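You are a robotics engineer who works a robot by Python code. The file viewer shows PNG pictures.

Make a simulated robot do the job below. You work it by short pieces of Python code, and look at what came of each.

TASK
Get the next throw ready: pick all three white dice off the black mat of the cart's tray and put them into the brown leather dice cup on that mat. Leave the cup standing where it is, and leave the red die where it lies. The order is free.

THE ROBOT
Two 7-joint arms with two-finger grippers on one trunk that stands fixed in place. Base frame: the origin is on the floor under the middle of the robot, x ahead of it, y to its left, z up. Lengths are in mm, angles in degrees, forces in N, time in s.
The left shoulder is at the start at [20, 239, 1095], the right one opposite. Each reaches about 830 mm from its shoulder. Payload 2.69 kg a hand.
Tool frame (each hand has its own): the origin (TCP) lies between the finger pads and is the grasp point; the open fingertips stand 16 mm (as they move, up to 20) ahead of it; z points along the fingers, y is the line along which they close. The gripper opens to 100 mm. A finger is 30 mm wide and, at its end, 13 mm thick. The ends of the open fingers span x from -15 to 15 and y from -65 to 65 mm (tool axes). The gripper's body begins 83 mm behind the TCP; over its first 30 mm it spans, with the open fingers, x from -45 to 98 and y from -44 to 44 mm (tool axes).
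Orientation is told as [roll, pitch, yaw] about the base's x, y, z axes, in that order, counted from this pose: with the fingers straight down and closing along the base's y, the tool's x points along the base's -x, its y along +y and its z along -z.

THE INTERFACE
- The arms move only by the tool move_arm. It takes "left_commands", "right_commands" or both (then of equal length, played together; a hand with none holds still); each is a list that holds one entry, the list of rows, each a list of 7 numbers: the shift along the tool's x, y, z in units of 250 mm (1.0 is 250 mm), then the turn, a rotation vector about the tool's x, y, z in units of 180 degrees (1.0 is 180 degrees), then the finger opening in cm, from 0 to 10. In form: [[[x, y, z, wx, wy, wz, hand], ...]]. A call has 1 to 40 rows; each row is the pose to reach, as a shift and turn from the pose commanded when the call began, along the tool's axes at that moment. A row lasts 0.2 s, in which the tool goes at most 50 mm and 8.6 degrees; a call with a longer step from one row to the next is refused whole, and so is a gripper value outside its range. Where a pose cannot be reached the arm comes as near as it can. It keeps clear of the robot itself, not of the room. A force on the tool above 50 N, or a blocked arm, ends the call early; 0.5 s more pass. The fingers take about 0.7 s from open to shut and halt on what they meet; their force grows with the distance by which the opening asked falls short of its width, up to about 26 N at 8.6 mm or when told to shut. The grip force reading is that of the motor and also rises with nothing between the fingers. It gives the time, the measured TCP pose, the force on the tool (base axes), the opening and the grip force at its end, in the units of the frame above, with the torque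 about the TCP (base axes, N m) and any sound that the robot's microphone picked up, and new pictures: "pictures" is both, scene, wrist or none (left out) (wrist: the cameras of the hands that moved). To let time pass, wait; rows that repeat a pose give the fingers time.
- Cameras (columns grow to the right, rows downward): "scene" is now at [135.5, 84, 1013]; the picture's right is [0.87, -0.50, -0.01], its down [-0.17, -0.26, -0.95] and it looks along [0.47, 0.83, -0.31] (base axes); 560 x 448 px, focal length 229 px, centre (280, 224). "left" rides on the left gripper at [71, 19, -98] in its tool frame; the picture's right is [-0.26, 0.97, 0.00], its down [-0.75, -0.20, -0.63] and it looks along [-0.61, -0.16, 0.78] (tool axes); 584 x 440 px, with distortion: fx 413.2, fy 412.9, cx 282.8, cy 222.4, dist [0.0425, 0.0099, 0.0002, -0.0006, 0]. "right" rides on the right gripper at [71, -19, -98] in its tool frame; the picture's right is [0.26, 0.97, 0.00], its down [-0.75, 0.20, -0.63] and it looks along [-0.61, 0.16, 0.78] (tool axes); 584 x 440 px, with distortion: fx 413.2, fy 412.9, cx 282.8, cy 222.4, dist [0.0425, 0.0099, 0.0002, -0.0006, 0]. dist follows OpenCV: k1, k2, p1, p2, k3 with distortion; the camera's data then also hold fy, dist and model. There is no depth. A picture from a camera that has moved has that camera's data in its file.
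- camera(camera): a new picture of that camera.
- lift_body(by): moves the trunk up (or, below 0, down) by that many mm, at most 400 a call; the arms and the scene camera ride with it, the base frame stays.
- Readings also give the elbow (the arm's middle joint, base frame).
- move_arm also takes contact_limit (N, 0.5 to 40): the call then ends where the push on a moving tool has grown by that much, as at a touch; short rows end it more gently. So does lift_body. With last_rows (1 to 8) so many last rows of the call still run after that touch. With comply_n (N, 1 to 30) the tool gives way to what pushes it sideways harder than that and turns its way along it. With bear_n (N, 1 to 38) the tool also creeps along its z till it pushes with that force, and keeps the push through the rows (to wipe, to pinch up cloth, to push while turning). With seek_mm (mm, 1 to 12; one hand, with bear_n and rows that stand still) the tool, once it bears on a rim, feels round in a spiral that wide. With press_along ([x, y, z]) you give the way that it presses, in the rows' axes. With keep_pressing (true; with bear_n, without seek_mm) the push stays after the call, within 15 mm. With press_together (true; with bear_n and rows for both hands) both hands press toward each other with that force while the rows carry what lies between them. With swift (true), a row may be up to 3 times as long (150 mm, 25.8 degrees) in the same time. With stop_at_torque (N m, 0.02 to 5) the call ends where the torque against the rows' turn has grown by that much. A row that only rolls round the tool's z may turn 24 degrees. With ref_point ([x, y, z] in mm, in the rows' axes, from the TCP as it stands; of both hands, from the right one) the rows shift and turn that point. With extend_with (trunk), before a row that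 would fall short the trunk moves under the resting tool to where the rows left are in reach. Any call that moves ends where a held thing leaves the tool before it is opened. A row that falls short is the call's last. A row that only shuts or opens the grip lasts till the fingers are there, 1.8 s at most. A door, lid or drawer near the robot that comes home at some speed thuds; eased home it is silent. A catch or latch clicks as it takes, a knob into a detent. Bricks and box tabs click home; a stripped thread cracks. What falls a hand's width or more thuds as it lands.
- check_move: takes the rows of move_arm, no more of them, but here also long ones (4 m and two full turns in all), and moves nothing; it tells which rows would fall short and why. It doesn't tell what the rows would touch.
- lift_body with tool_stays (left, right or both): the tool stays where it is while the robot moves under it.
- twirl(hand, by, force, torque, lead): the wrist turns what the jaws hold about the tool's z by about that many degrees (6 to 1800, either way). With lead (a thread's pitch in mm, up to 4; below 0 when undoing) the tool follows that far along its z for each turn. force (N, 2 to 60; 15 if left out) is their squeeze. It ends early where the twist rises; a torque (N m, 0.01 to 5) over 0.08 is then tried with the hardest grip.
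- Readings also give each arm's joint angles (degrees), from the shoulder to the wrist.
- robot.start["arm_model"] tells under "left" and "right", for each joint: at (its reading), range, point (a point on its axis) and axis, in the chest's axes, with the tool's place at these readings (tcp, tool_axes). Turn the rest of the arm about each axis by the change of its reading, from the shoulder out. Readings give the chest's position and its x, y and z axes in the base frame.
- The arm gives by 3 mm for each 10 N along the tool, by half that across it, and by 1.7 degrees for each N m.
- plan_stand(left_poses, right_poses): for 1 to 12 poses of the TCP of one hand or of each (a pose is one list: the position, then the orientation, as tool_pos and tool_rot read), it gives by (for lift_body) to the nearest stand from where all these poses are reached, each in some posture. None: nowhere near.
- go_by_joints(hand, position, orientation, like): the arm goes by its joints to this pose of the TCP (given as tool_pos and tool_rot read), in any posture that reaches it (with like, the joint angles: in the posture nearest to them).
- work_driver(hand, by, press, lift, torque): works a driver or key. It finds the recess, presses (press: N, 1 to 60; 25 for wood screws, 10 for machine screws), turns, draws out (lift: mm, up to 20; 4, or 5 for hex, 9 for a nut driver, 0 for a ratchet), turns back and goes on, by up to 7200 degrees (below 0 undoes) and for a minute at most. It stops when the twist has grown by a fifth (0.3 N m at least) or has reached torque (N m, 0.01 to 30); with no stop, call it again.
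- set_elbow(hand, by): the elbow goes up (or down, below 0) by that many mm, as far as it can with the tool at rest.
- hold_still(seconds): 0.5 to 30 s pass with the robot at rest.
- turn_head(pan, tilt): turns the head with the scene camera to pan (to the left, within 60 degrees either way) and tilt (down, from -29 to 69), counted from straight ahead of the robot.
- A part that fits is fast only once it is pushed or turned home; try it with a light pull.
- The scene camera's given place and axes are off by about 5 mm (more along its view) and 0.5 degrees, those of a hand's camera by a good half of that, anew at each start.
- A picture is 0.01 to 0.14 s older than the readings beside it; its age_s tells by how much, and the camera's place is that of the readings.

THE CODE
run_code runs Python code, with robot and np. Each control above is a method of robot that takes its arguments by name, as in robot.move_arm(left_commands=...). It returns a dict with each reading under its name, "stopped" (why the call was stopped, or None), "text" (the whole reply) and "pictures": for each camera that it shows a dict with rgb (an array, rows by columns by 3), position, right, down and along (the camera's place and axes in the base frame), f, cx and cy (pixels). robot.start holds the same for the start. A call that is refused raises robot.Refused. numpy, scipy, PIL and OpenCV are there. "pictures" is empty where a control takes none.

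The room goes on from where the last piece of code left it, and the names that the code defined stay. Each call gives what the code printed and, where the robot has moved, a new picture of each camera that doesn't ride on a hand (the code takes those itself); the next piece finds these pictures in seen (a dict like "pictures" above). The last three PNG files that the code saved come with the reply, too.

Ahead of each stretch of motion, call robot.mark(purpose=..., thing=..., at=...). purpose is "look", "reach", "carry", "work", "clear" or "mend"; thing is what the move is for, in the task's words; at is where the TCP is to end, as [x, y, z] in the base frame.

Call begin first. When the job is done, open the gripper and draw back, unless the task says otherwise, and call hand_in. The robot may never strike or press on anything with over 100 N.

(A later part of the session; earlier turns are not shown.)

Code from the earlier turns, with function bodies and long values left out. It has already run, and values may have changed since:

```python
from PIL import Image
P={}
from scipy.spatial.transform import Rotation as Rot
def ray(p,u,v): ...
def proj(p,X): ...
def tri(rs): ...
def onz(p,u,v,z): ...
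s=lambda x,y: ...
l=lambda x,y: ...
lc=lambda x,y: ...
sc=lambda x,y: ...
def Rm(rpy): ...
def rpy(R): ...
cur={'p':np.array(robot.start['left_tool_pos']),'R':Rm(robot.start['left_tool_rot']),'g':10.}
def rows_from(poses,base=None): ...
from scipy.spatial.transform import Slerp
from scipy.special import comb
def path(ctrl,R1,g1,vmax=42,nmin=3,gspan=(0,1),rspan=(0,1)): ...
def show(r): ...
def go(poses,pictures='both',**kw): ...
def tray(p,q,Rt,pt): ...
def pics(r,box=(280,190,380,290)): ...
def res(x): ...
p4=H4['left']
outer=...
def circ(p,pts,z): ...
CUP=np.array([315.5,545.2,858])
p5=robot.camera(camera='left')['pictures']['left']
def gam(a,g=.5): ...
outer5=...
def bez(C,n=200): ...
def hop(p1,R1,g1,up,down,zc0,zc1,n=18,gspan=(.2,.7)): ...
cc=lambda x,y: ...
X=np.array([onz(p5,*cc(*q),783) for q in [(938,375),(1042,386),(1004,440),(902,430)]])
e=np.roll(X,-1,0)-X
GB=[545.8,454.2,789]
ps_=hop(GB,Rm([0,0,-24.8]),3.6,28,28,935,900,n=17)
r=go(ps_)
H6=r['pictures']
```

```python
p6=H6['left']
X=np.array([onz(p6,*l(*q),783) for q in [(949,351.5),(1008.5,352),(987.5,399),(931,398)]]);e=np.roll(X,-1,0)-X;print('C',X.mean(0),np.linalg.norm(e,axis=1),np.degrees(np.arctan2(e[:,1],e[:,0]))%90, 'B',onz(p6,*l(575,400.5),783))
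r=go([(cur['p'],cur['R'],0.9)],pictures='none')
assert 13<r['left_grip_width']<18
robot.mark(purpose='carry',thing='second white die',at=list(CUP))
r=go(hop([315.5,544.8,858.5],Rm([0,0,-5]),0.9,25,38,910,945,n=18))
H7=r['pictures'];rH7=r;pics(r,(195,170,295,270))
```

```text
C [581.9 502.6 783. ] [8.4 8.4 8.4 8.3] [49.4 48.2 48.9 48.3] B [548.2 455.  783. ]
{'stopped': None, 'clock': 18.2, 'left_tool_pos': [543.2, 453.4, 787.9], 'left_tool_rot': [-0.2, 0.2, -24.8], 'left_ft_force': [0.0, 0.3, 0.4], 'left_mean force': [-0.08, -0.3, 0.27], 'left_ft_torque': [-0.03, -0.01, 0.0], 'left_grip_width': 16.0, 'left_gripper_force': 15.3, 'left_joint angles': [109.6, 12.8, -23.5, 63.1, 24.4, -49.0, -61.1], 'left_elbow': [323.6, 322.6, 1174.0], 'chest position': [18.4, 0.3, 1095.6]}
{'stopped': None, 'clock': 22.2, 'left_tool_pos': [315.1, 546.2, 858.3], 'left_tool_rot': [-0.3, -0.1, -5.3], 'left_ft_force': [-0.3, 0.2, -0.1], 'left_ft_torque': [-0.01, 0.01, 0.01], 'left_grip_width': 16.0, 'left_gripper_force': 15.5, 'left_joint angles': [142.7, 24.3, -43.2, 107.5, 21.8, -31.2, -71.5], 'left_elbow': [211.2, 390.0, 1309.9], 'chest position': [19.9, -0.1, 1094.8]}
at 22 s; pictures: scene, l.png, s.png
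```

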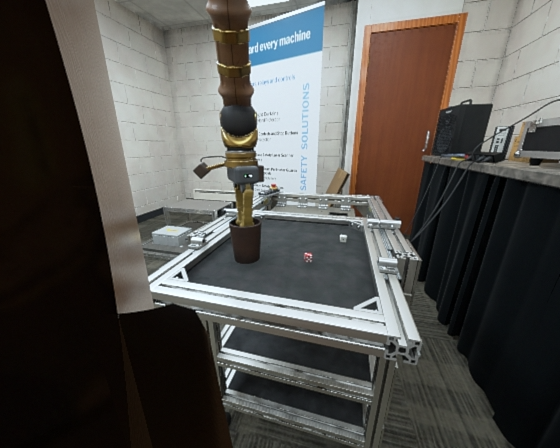

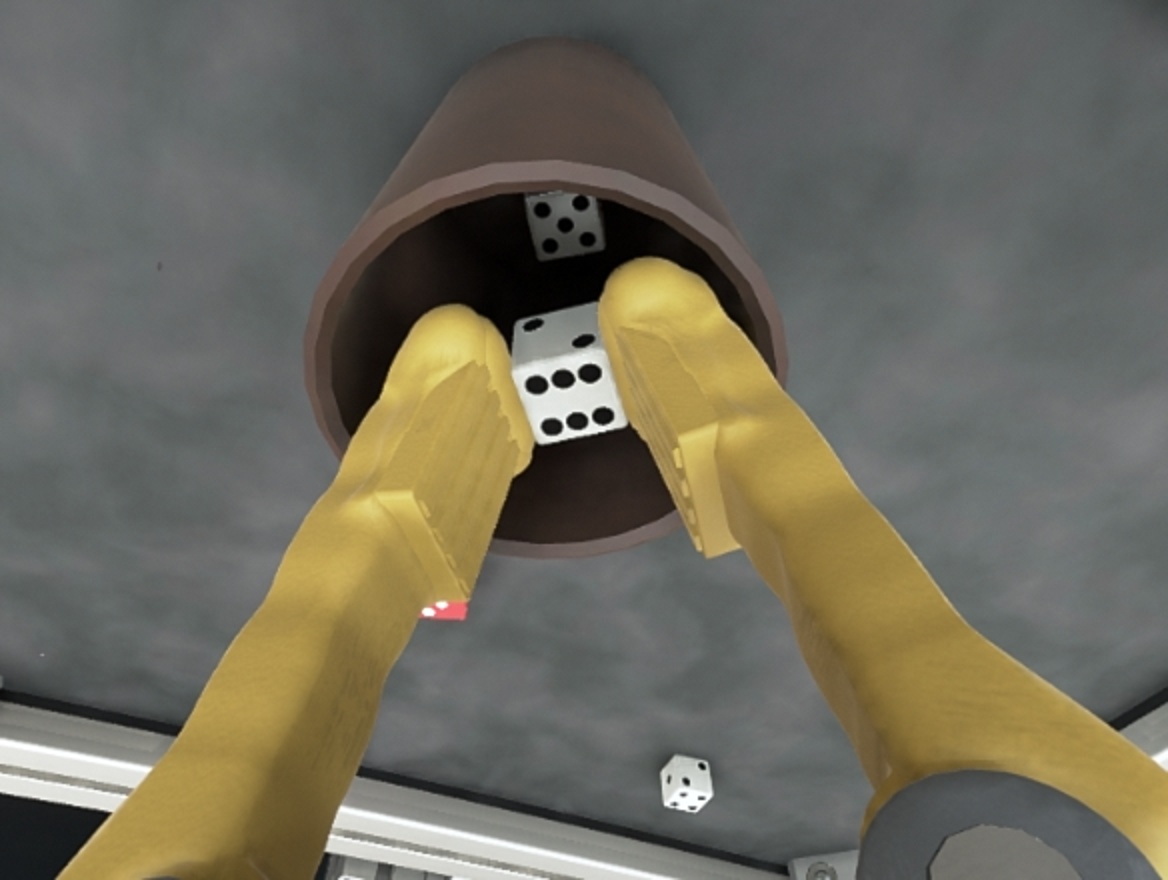

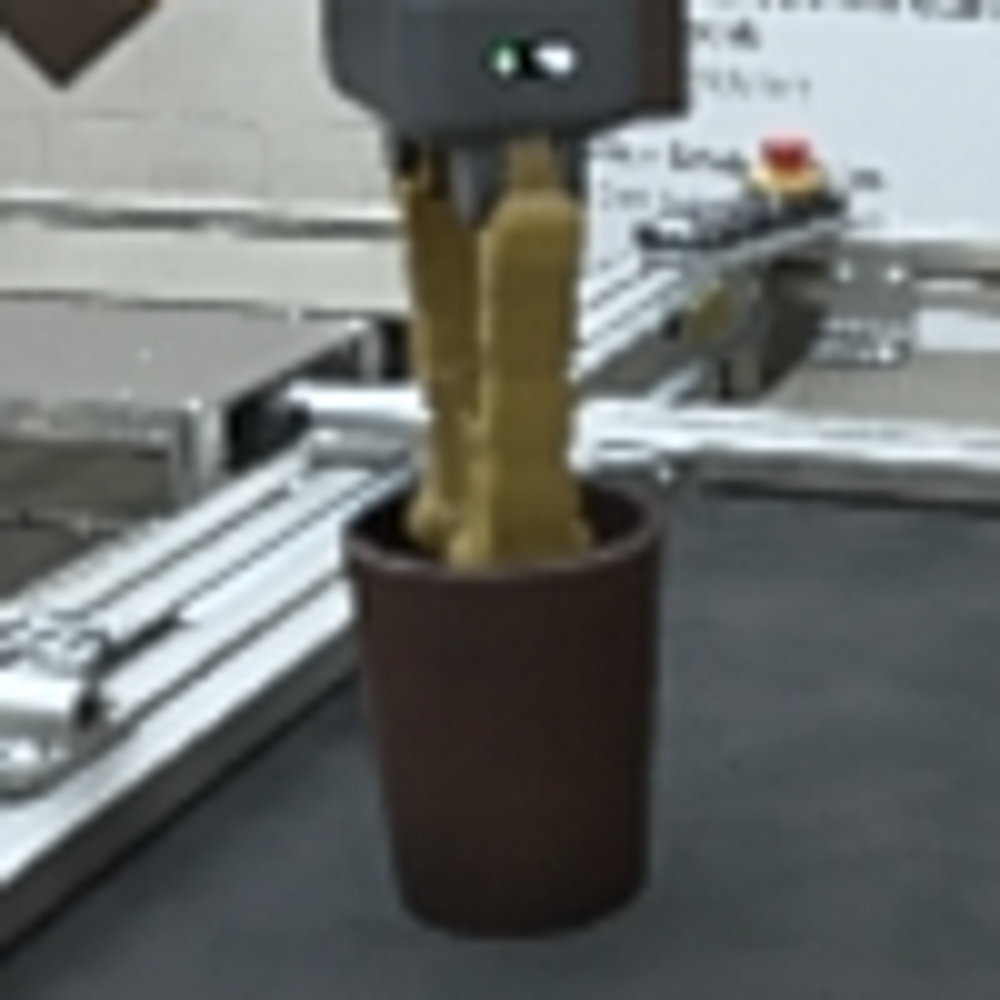

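```python
p7=H7['left']
for z in (783,787,791):
    X=np.array([onz(p7,*l(*q),z) for q in [(542.5,210),(581,203),(587.5,239),(550,246)]]);e=np.roll(X,-1,0)-X;print(X.mean(0),np.linalg.norm(e,axis=1).mean())
robot.mark(purpose='clear',thing='second white die',at=list(cur['p']))
r=go([(cur['p'],cur['R'],2.2)])
H8=r['pictures'];rH8=r;pics(r,(195,170,295,270))
RC=Rm([0,-9,48.7]);print(RC)
GC=np.array([580.3,503,775])-RC[:,2]*14.6;print(GC)
ps_=hop(GC,RC,3.6,28,28,935,900,n=18)
print(robot.check_move(left_commands=[rows_from(ps_)])['text'])
print(np.linalg.norm(GC-205*RC[:,2]-[20,239,1095]))
```

```text
[320.4 545.2 783. ] 8.560045198816576
[318.7 545.8 787. ] 8.362353623786177
[317.  546.4 791. ] 8.164662048755753
{'stopped': None, 'clock': 22.8, 'left_tool_pos': [314.6, 545.9, 858.0], 'left_tool_rot': [-0.4, 0.0, -5.3], 'left_ft_force': [-0.4, 0.2, 0.3], 'left_mean force': [-0.04, 0.05, -0.17], 'left_ft_torque': [-0.02, 0.0, -0.01], 'left_grip_width': 21.9, 'left_gripper_force': 0.0, 'left_joint angles': [142.6, 24.3, -43.2, 107.5, 21.8, -31.3, -71.5], 'left_elbow': [211.2, 390.0, 1309.9], 'chest position': [19.9, -0.1, 1094.8]}
[[-0.7 -0.8  0.1]
 [-0.7  0.7  0.1]
 [-0.2 -0.  -1. ]]
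[578.8 501.3 789.4]
every row is in reach
596.999537050494
at 23 s; pictures: scene, l.png, s.png
```

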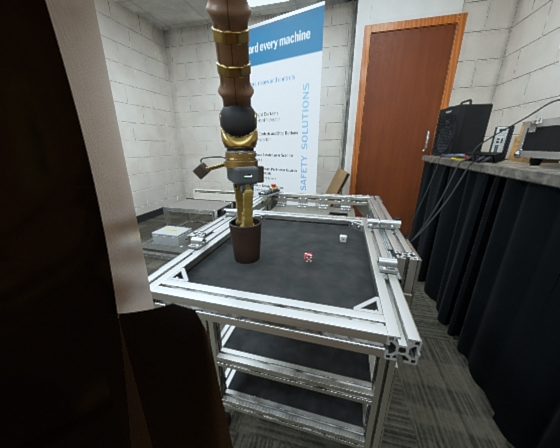

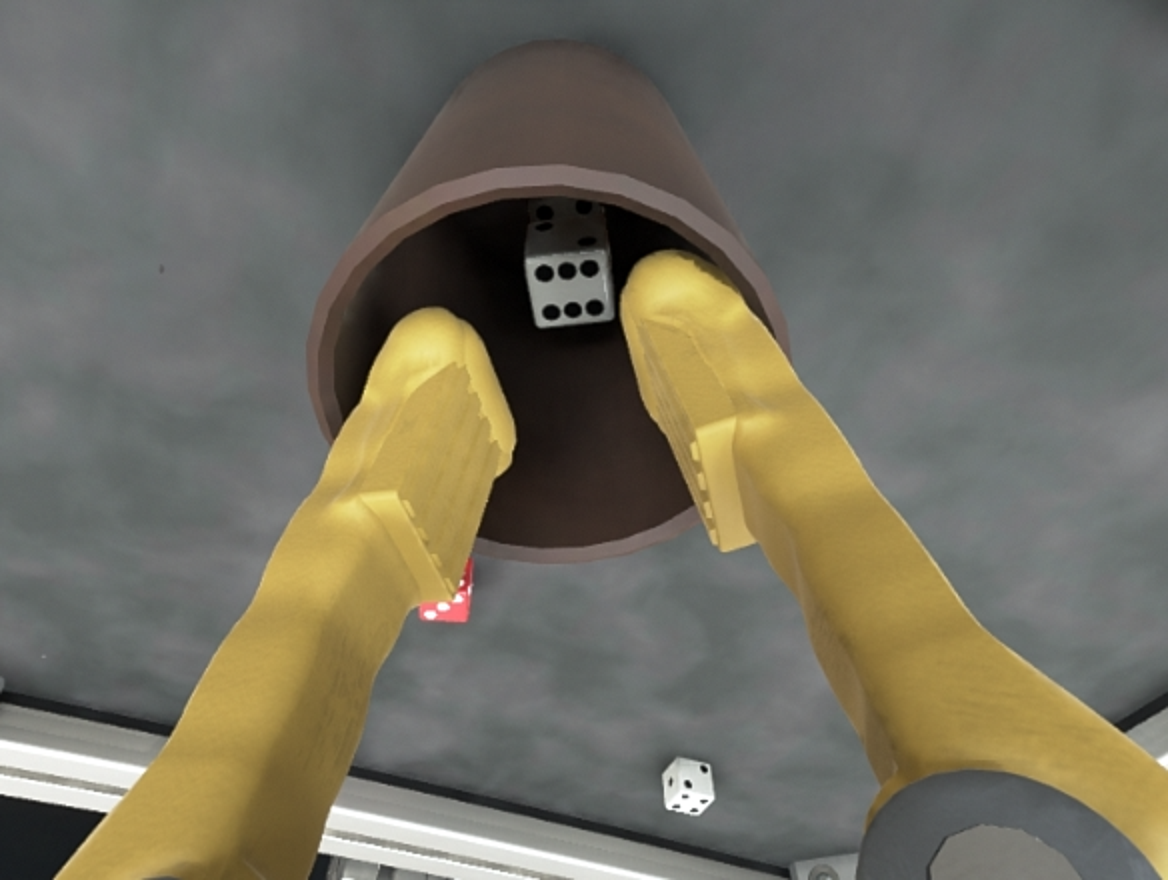

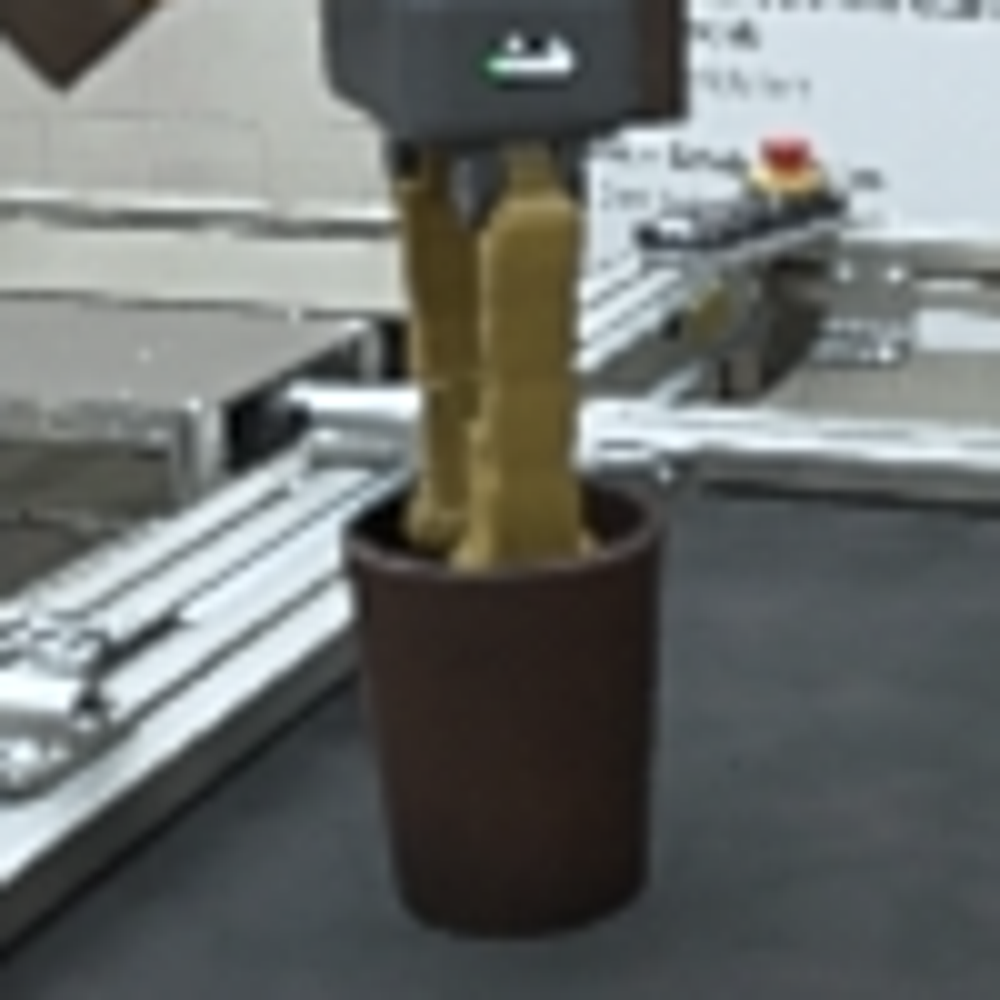

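```python
GC=[579.3,501.2,790]
robot.mark(purpose='reach',thing='third white die',at=GC)
r=go(hop(GC,RC,3.7,28,28,935,900,n=18));H9=r['pictures'];rH9=r;pics(r,(295,180,395,280))
```

```text
{'stopped': None, 'clock': 27.2, 'left_tool_pos': [576.3, 500.8, 789.7], 'left_tool_rot': [0.1, -8.8, 48.7], 'left_ft_force': [0.1, -0.4, -0.8], 'left_ft_torque': [0.01, 0.03, -0.01], 'left_grip_width': 36.7, 'left_gripper_force': 0.0, 'left_joint angles': [102.2, 9.2, -38.3, 54.5, 42.5, -49.2, 5.1], 'left_elbow': [333.7, 307.2, 1139.2], 'chest position': [20.1, 0.0, 1094.8]}
at 27 s; pictures: scene, l.png, s.png
```

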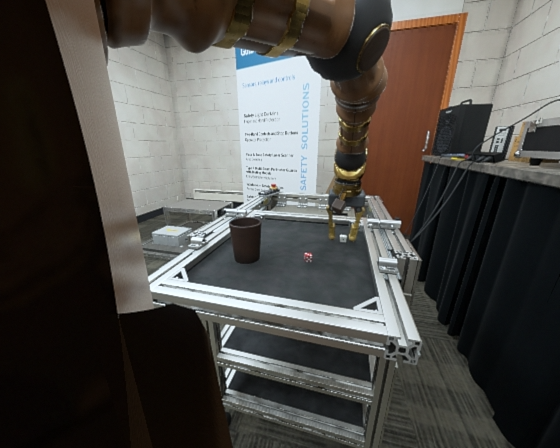

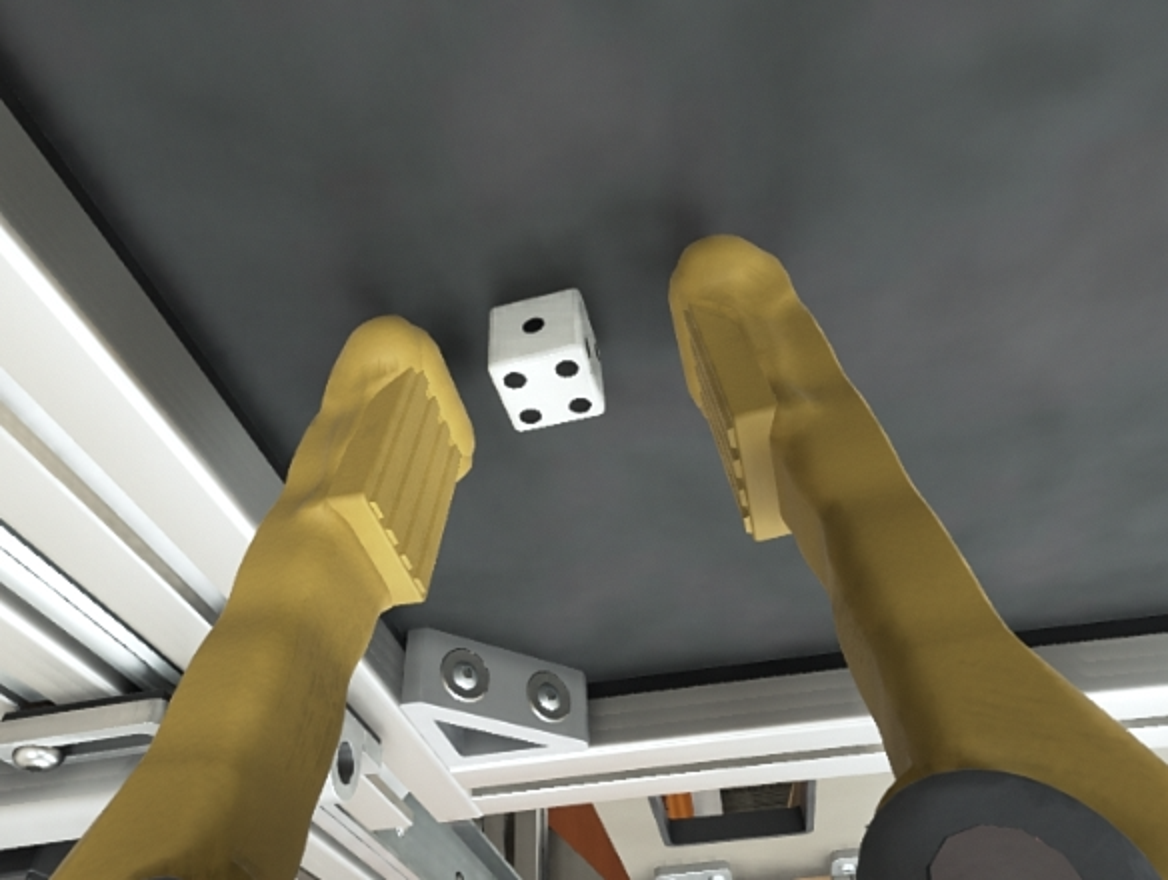

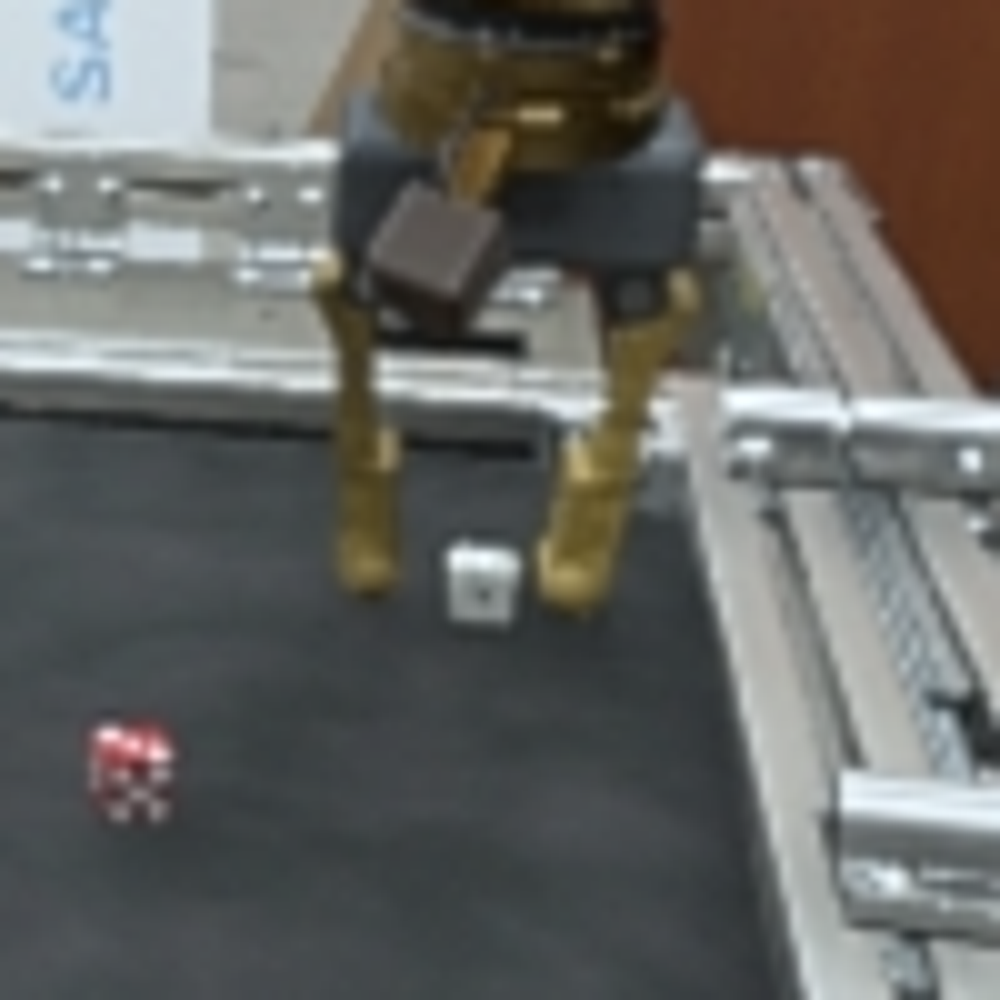

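```python
r=go([(cur['p'],cur['R'],0.9)],pictures='wrist')
Image.fromarray(r['pictures']['left']['rgb']).save('g.png')
assert 14<r['left_grip_width']<18
T=[314.5,544.0,858.5]
robot.mark(purpose='carry',thing='third white die',at=T)
r=go(hop(T,Rm([0,0,35]),0.9,25,38,910,945,n=19))
H10=r['pictures'];rH10=r;pics(r,(195,170,295,270))
```

```text
{'stopped': None, 'clock': 27.7, 'left_tool_pos': [576.2, 501.3, 790.0], 'left_tool_rot': [0.2, -8.7, 48.6], 'left_ft_force': [0.5, 0.5, 0.6], 'left_mean force': [0.02, 0.06, 0.01], 'left_ft_torque': [0.01, -0.01, 0.02], 'left_grip_width': 16.2, 'left_gripper_force': 14.1, 'left_joint angles': [102.1, 9.3, -38.4, 54.1, 42.4, -49.5, 5.2], 'left_elbow': [333.8, 310.9, 1136.7], 'chest position': [20.0, -0.1, 1094.8]}
{'stopped': None, 'clock': 31.9, 'left_tool_pos': [313.5, 544.3, 856.9], 'left_tool_rot': [0.0, 0.1, 34.9], 'left_ft_force': [0.7, 0.2, 0.1], 'left_ft_torque': [-0.01, -0.01, -0.01], 'left_grip_width': 16.2, 'left_gripper_force': 15.4, 'left_joint angles': [137.9, 19.8, -46.2, 108.0, 35.5, -33.7, -42.3], 'left_elbow': [233.3, 369.5, 1300.8], 'chest position': [19.6, -0.8, 1095.6]}
at 32 s; pictures: scene, g.png, l.png, s.png
```

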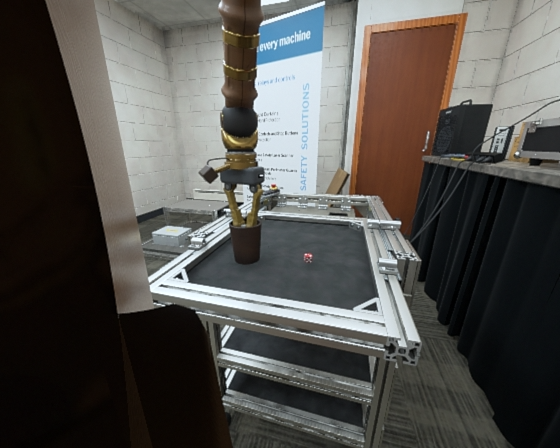

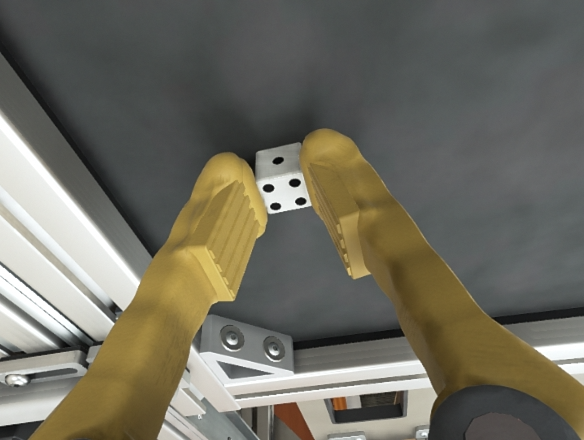

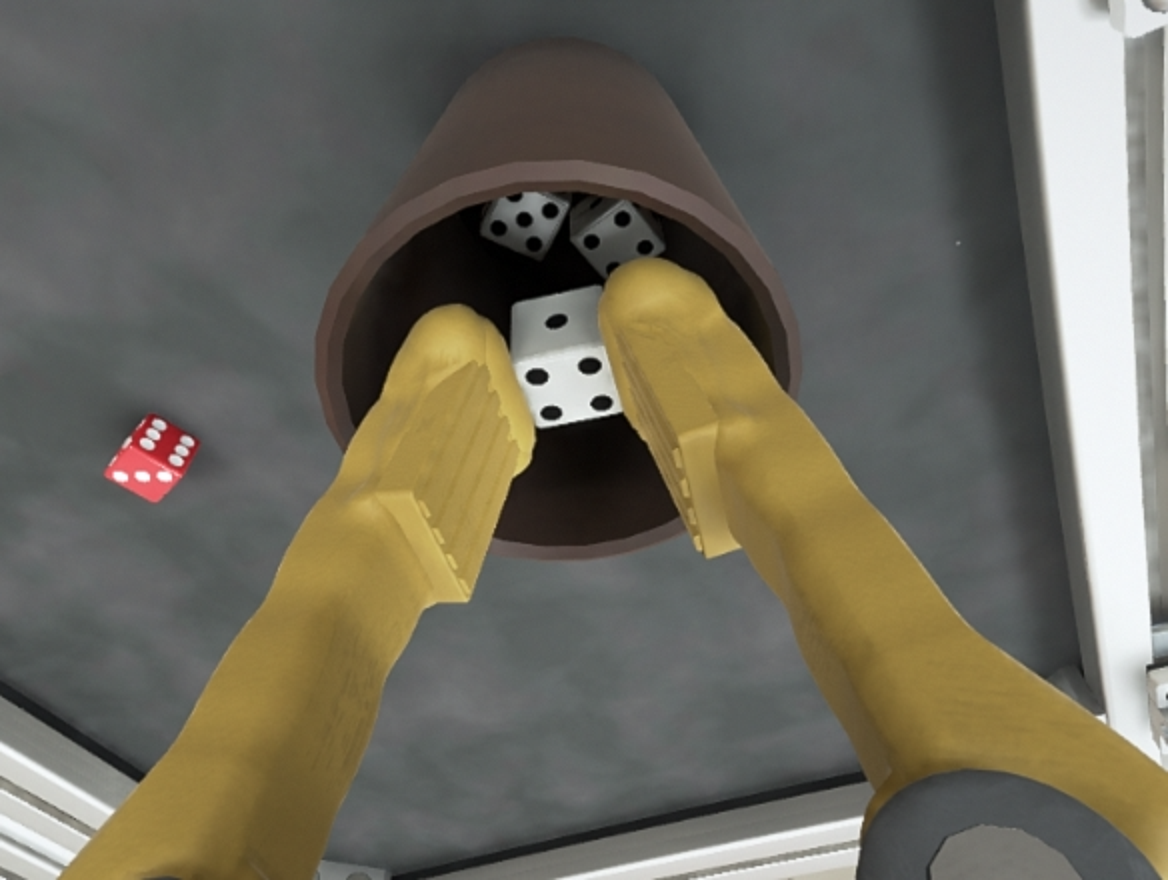

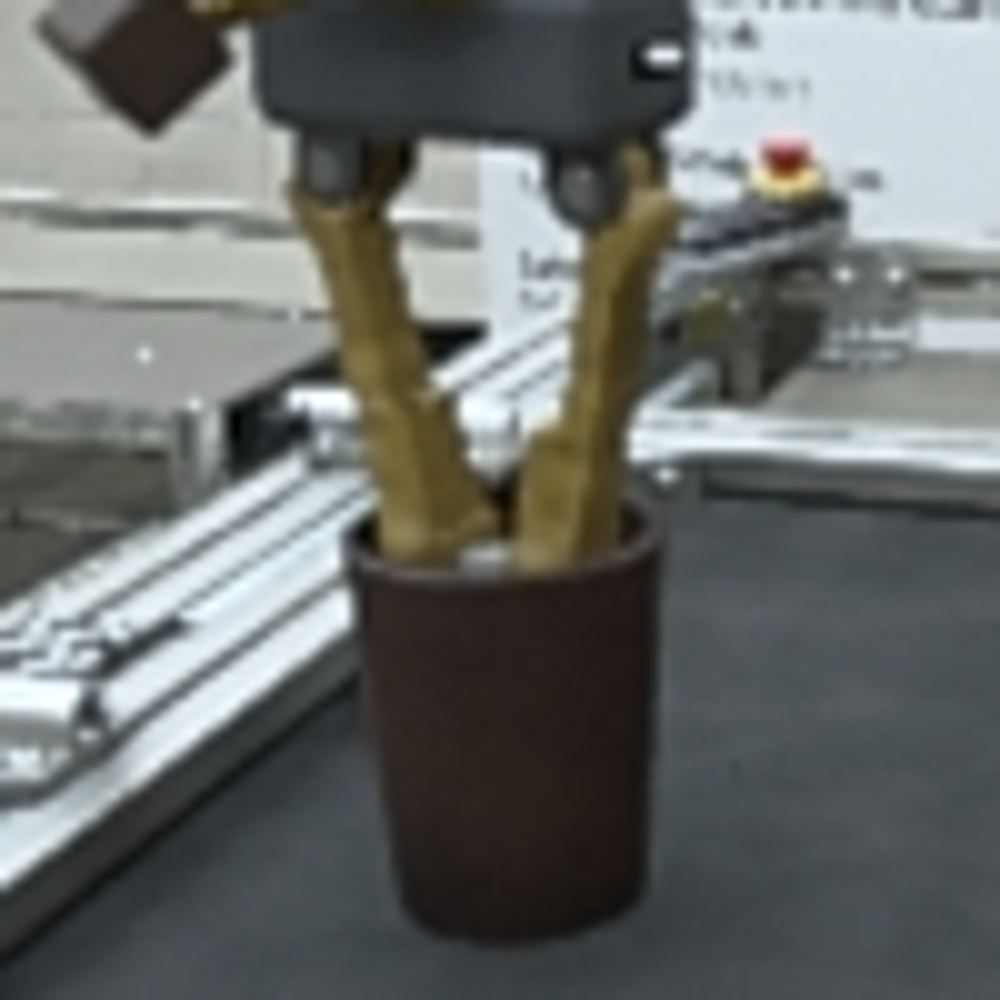

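```python
E=[314.5,544,970]
robot.mark(purpose='clear',thing='third white die',at=E)
r=go([(cur['p'],cur['R'],2.25)],pictures='none')
ps_=path([E],cur['R'],10,vmax=22)
ps_=[(p,R,2.25+7.75*float(np.clip((p[2]-895)/55,0,1))) for p,R,g in ps_]
r=go(ps_);print(r['text'])
pf=robot.camera(camera='left')['pictures']['left']
Image.fromarray(gam(pf['rgb'],.6)).resize((1168,880),Image.BICUBIC).save('l.png')
a=np.vstack([P['scene']['rgb'][200:290,200:380],r['pictures']['scene']['rgb'][200:290,200:380]])
Image.fromarray(a).resize((1080,1080),Image.BICUBIC).save('s.png')
```

```text
{'stopped': None, 'clock': 32.5, 'left_tool_pos': [313.7, 544.1, 856.4], 'left_tool_rot': [0.0, 0.2, 34.9], 'left_ft_force': [-0.5, 0.5, 0.1], 'left_mean force': [0.09, 0.0, -0.2], 'left_ft_torque': [0.01, -0.01, 0.0], 'left_grip_width': 22.4, 'left_gripper_force': 0.0, 'left_joint angles': [137.7, 19.8, -46.1, 108.0, 35.5, -33.8, -42.2], 'left_elbow': [235.6, 367.2, 1300.5], 'chest position': [19.6, -0.8, 1095.6]}
{'stopped': None, 'clock': 34.6, 'left_tool_pos': [313.1, 543.4, 968.7], 'left_tool_rot': [0.0, 0.1, 34.8], 'left_ft_force': [-0.4, 0.0, 0.1], 'left_ft_torque': [0.01, 0.04, 0.02], 'left_grip_width': 99.6, 'left_gripper_force': 0.0, 'left_joint angles': [147.1, 9.2, -55.3, 106.7, 29.9, -50.0, -38.1], 'left_elbow': [202.1, 313.3, 1351.4], 'chest position': [19.1, 0.5, 1094.5]}
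clock: 34.6
left_tool_pos: [313.1, 543.4, 968.7]
left_tool_rot: [0.0, 0.1, 34.8]
left_ft_force: [-0.4, 0.0, 0.1]
left_ft_torque: [0.01, 0.04, 0.02]
left_grip_width: 99.6
left_gripper_force: 0.0
left_joint angles: [147.1, 9.2, -55.3, 106.7, 29.9, -50.0, -38.1]
left_elbow: [202.1, 313.3, 1351.4]
right_tool_pos: [364.6, 23.4, 1099.6]
right_tool_rot: [-0.2, 0.1, 0.1]
right_ft_force: [1.0, -0.7, -1.0]
right_ft_torque: [-0.02, 0.03, 0.01]
right_grip_width: 99.7
right_gripper_force: 0.1
right_joint angles: [128.7, 10.1, 84.3, 93.5, 127.2, 89.6, -98.7]
right_elbow: [272.3, -266.9, 1295.1]
left joints allow a turn about the tool's z of: [180.0, -230.0]
trunk travel left (down, up): [-322.0, 368.0]
chest position: [19.1, 0.5, 1094.5]
chest axes: [[0.9999, 0.0, -0.0172], [0.0, 1.0, 0.0], [0.0172, 0.0, 0.9999]]
head pan, tilt: [60.2, 17.7]
at 35 s; pictures: scene, l.png, s.png
```

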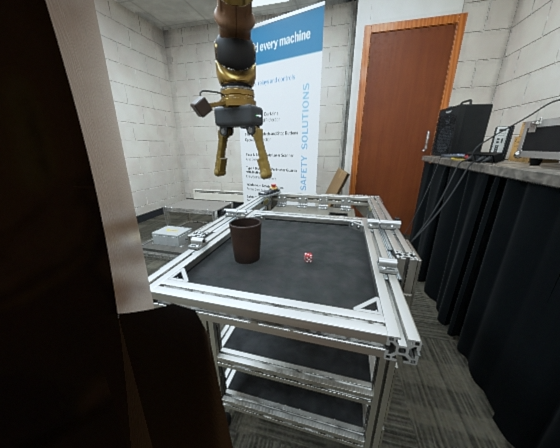

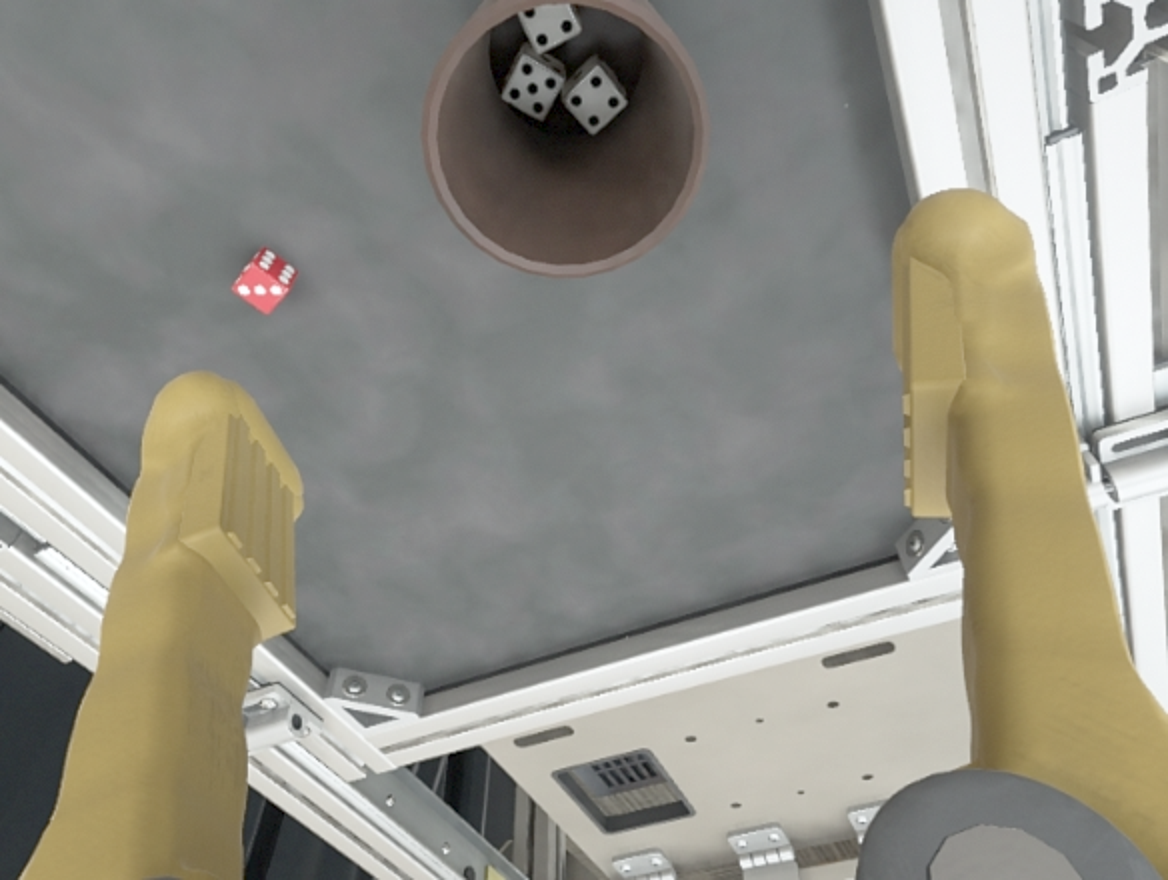

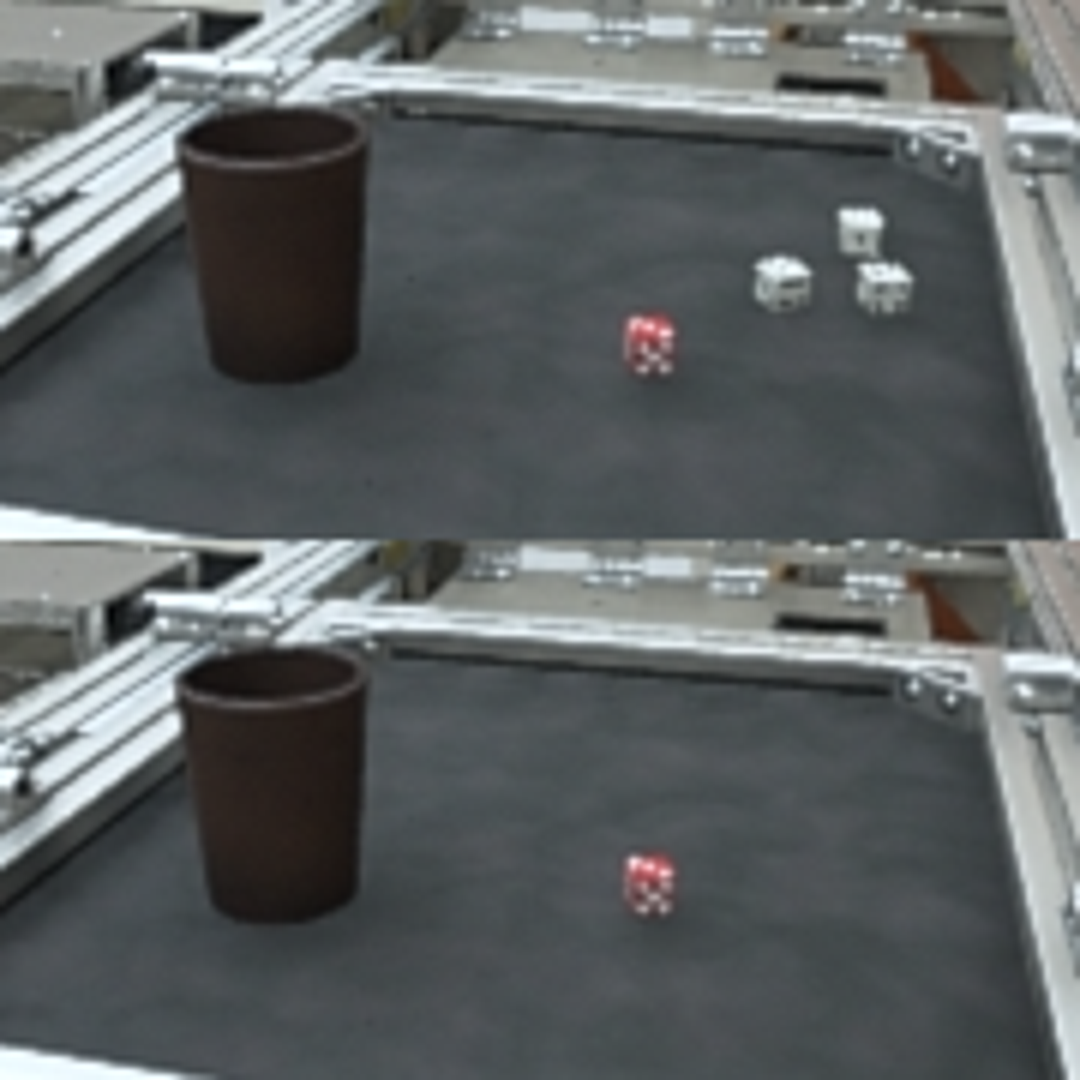

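Request:
hand_in()

```text
Handed in.
```

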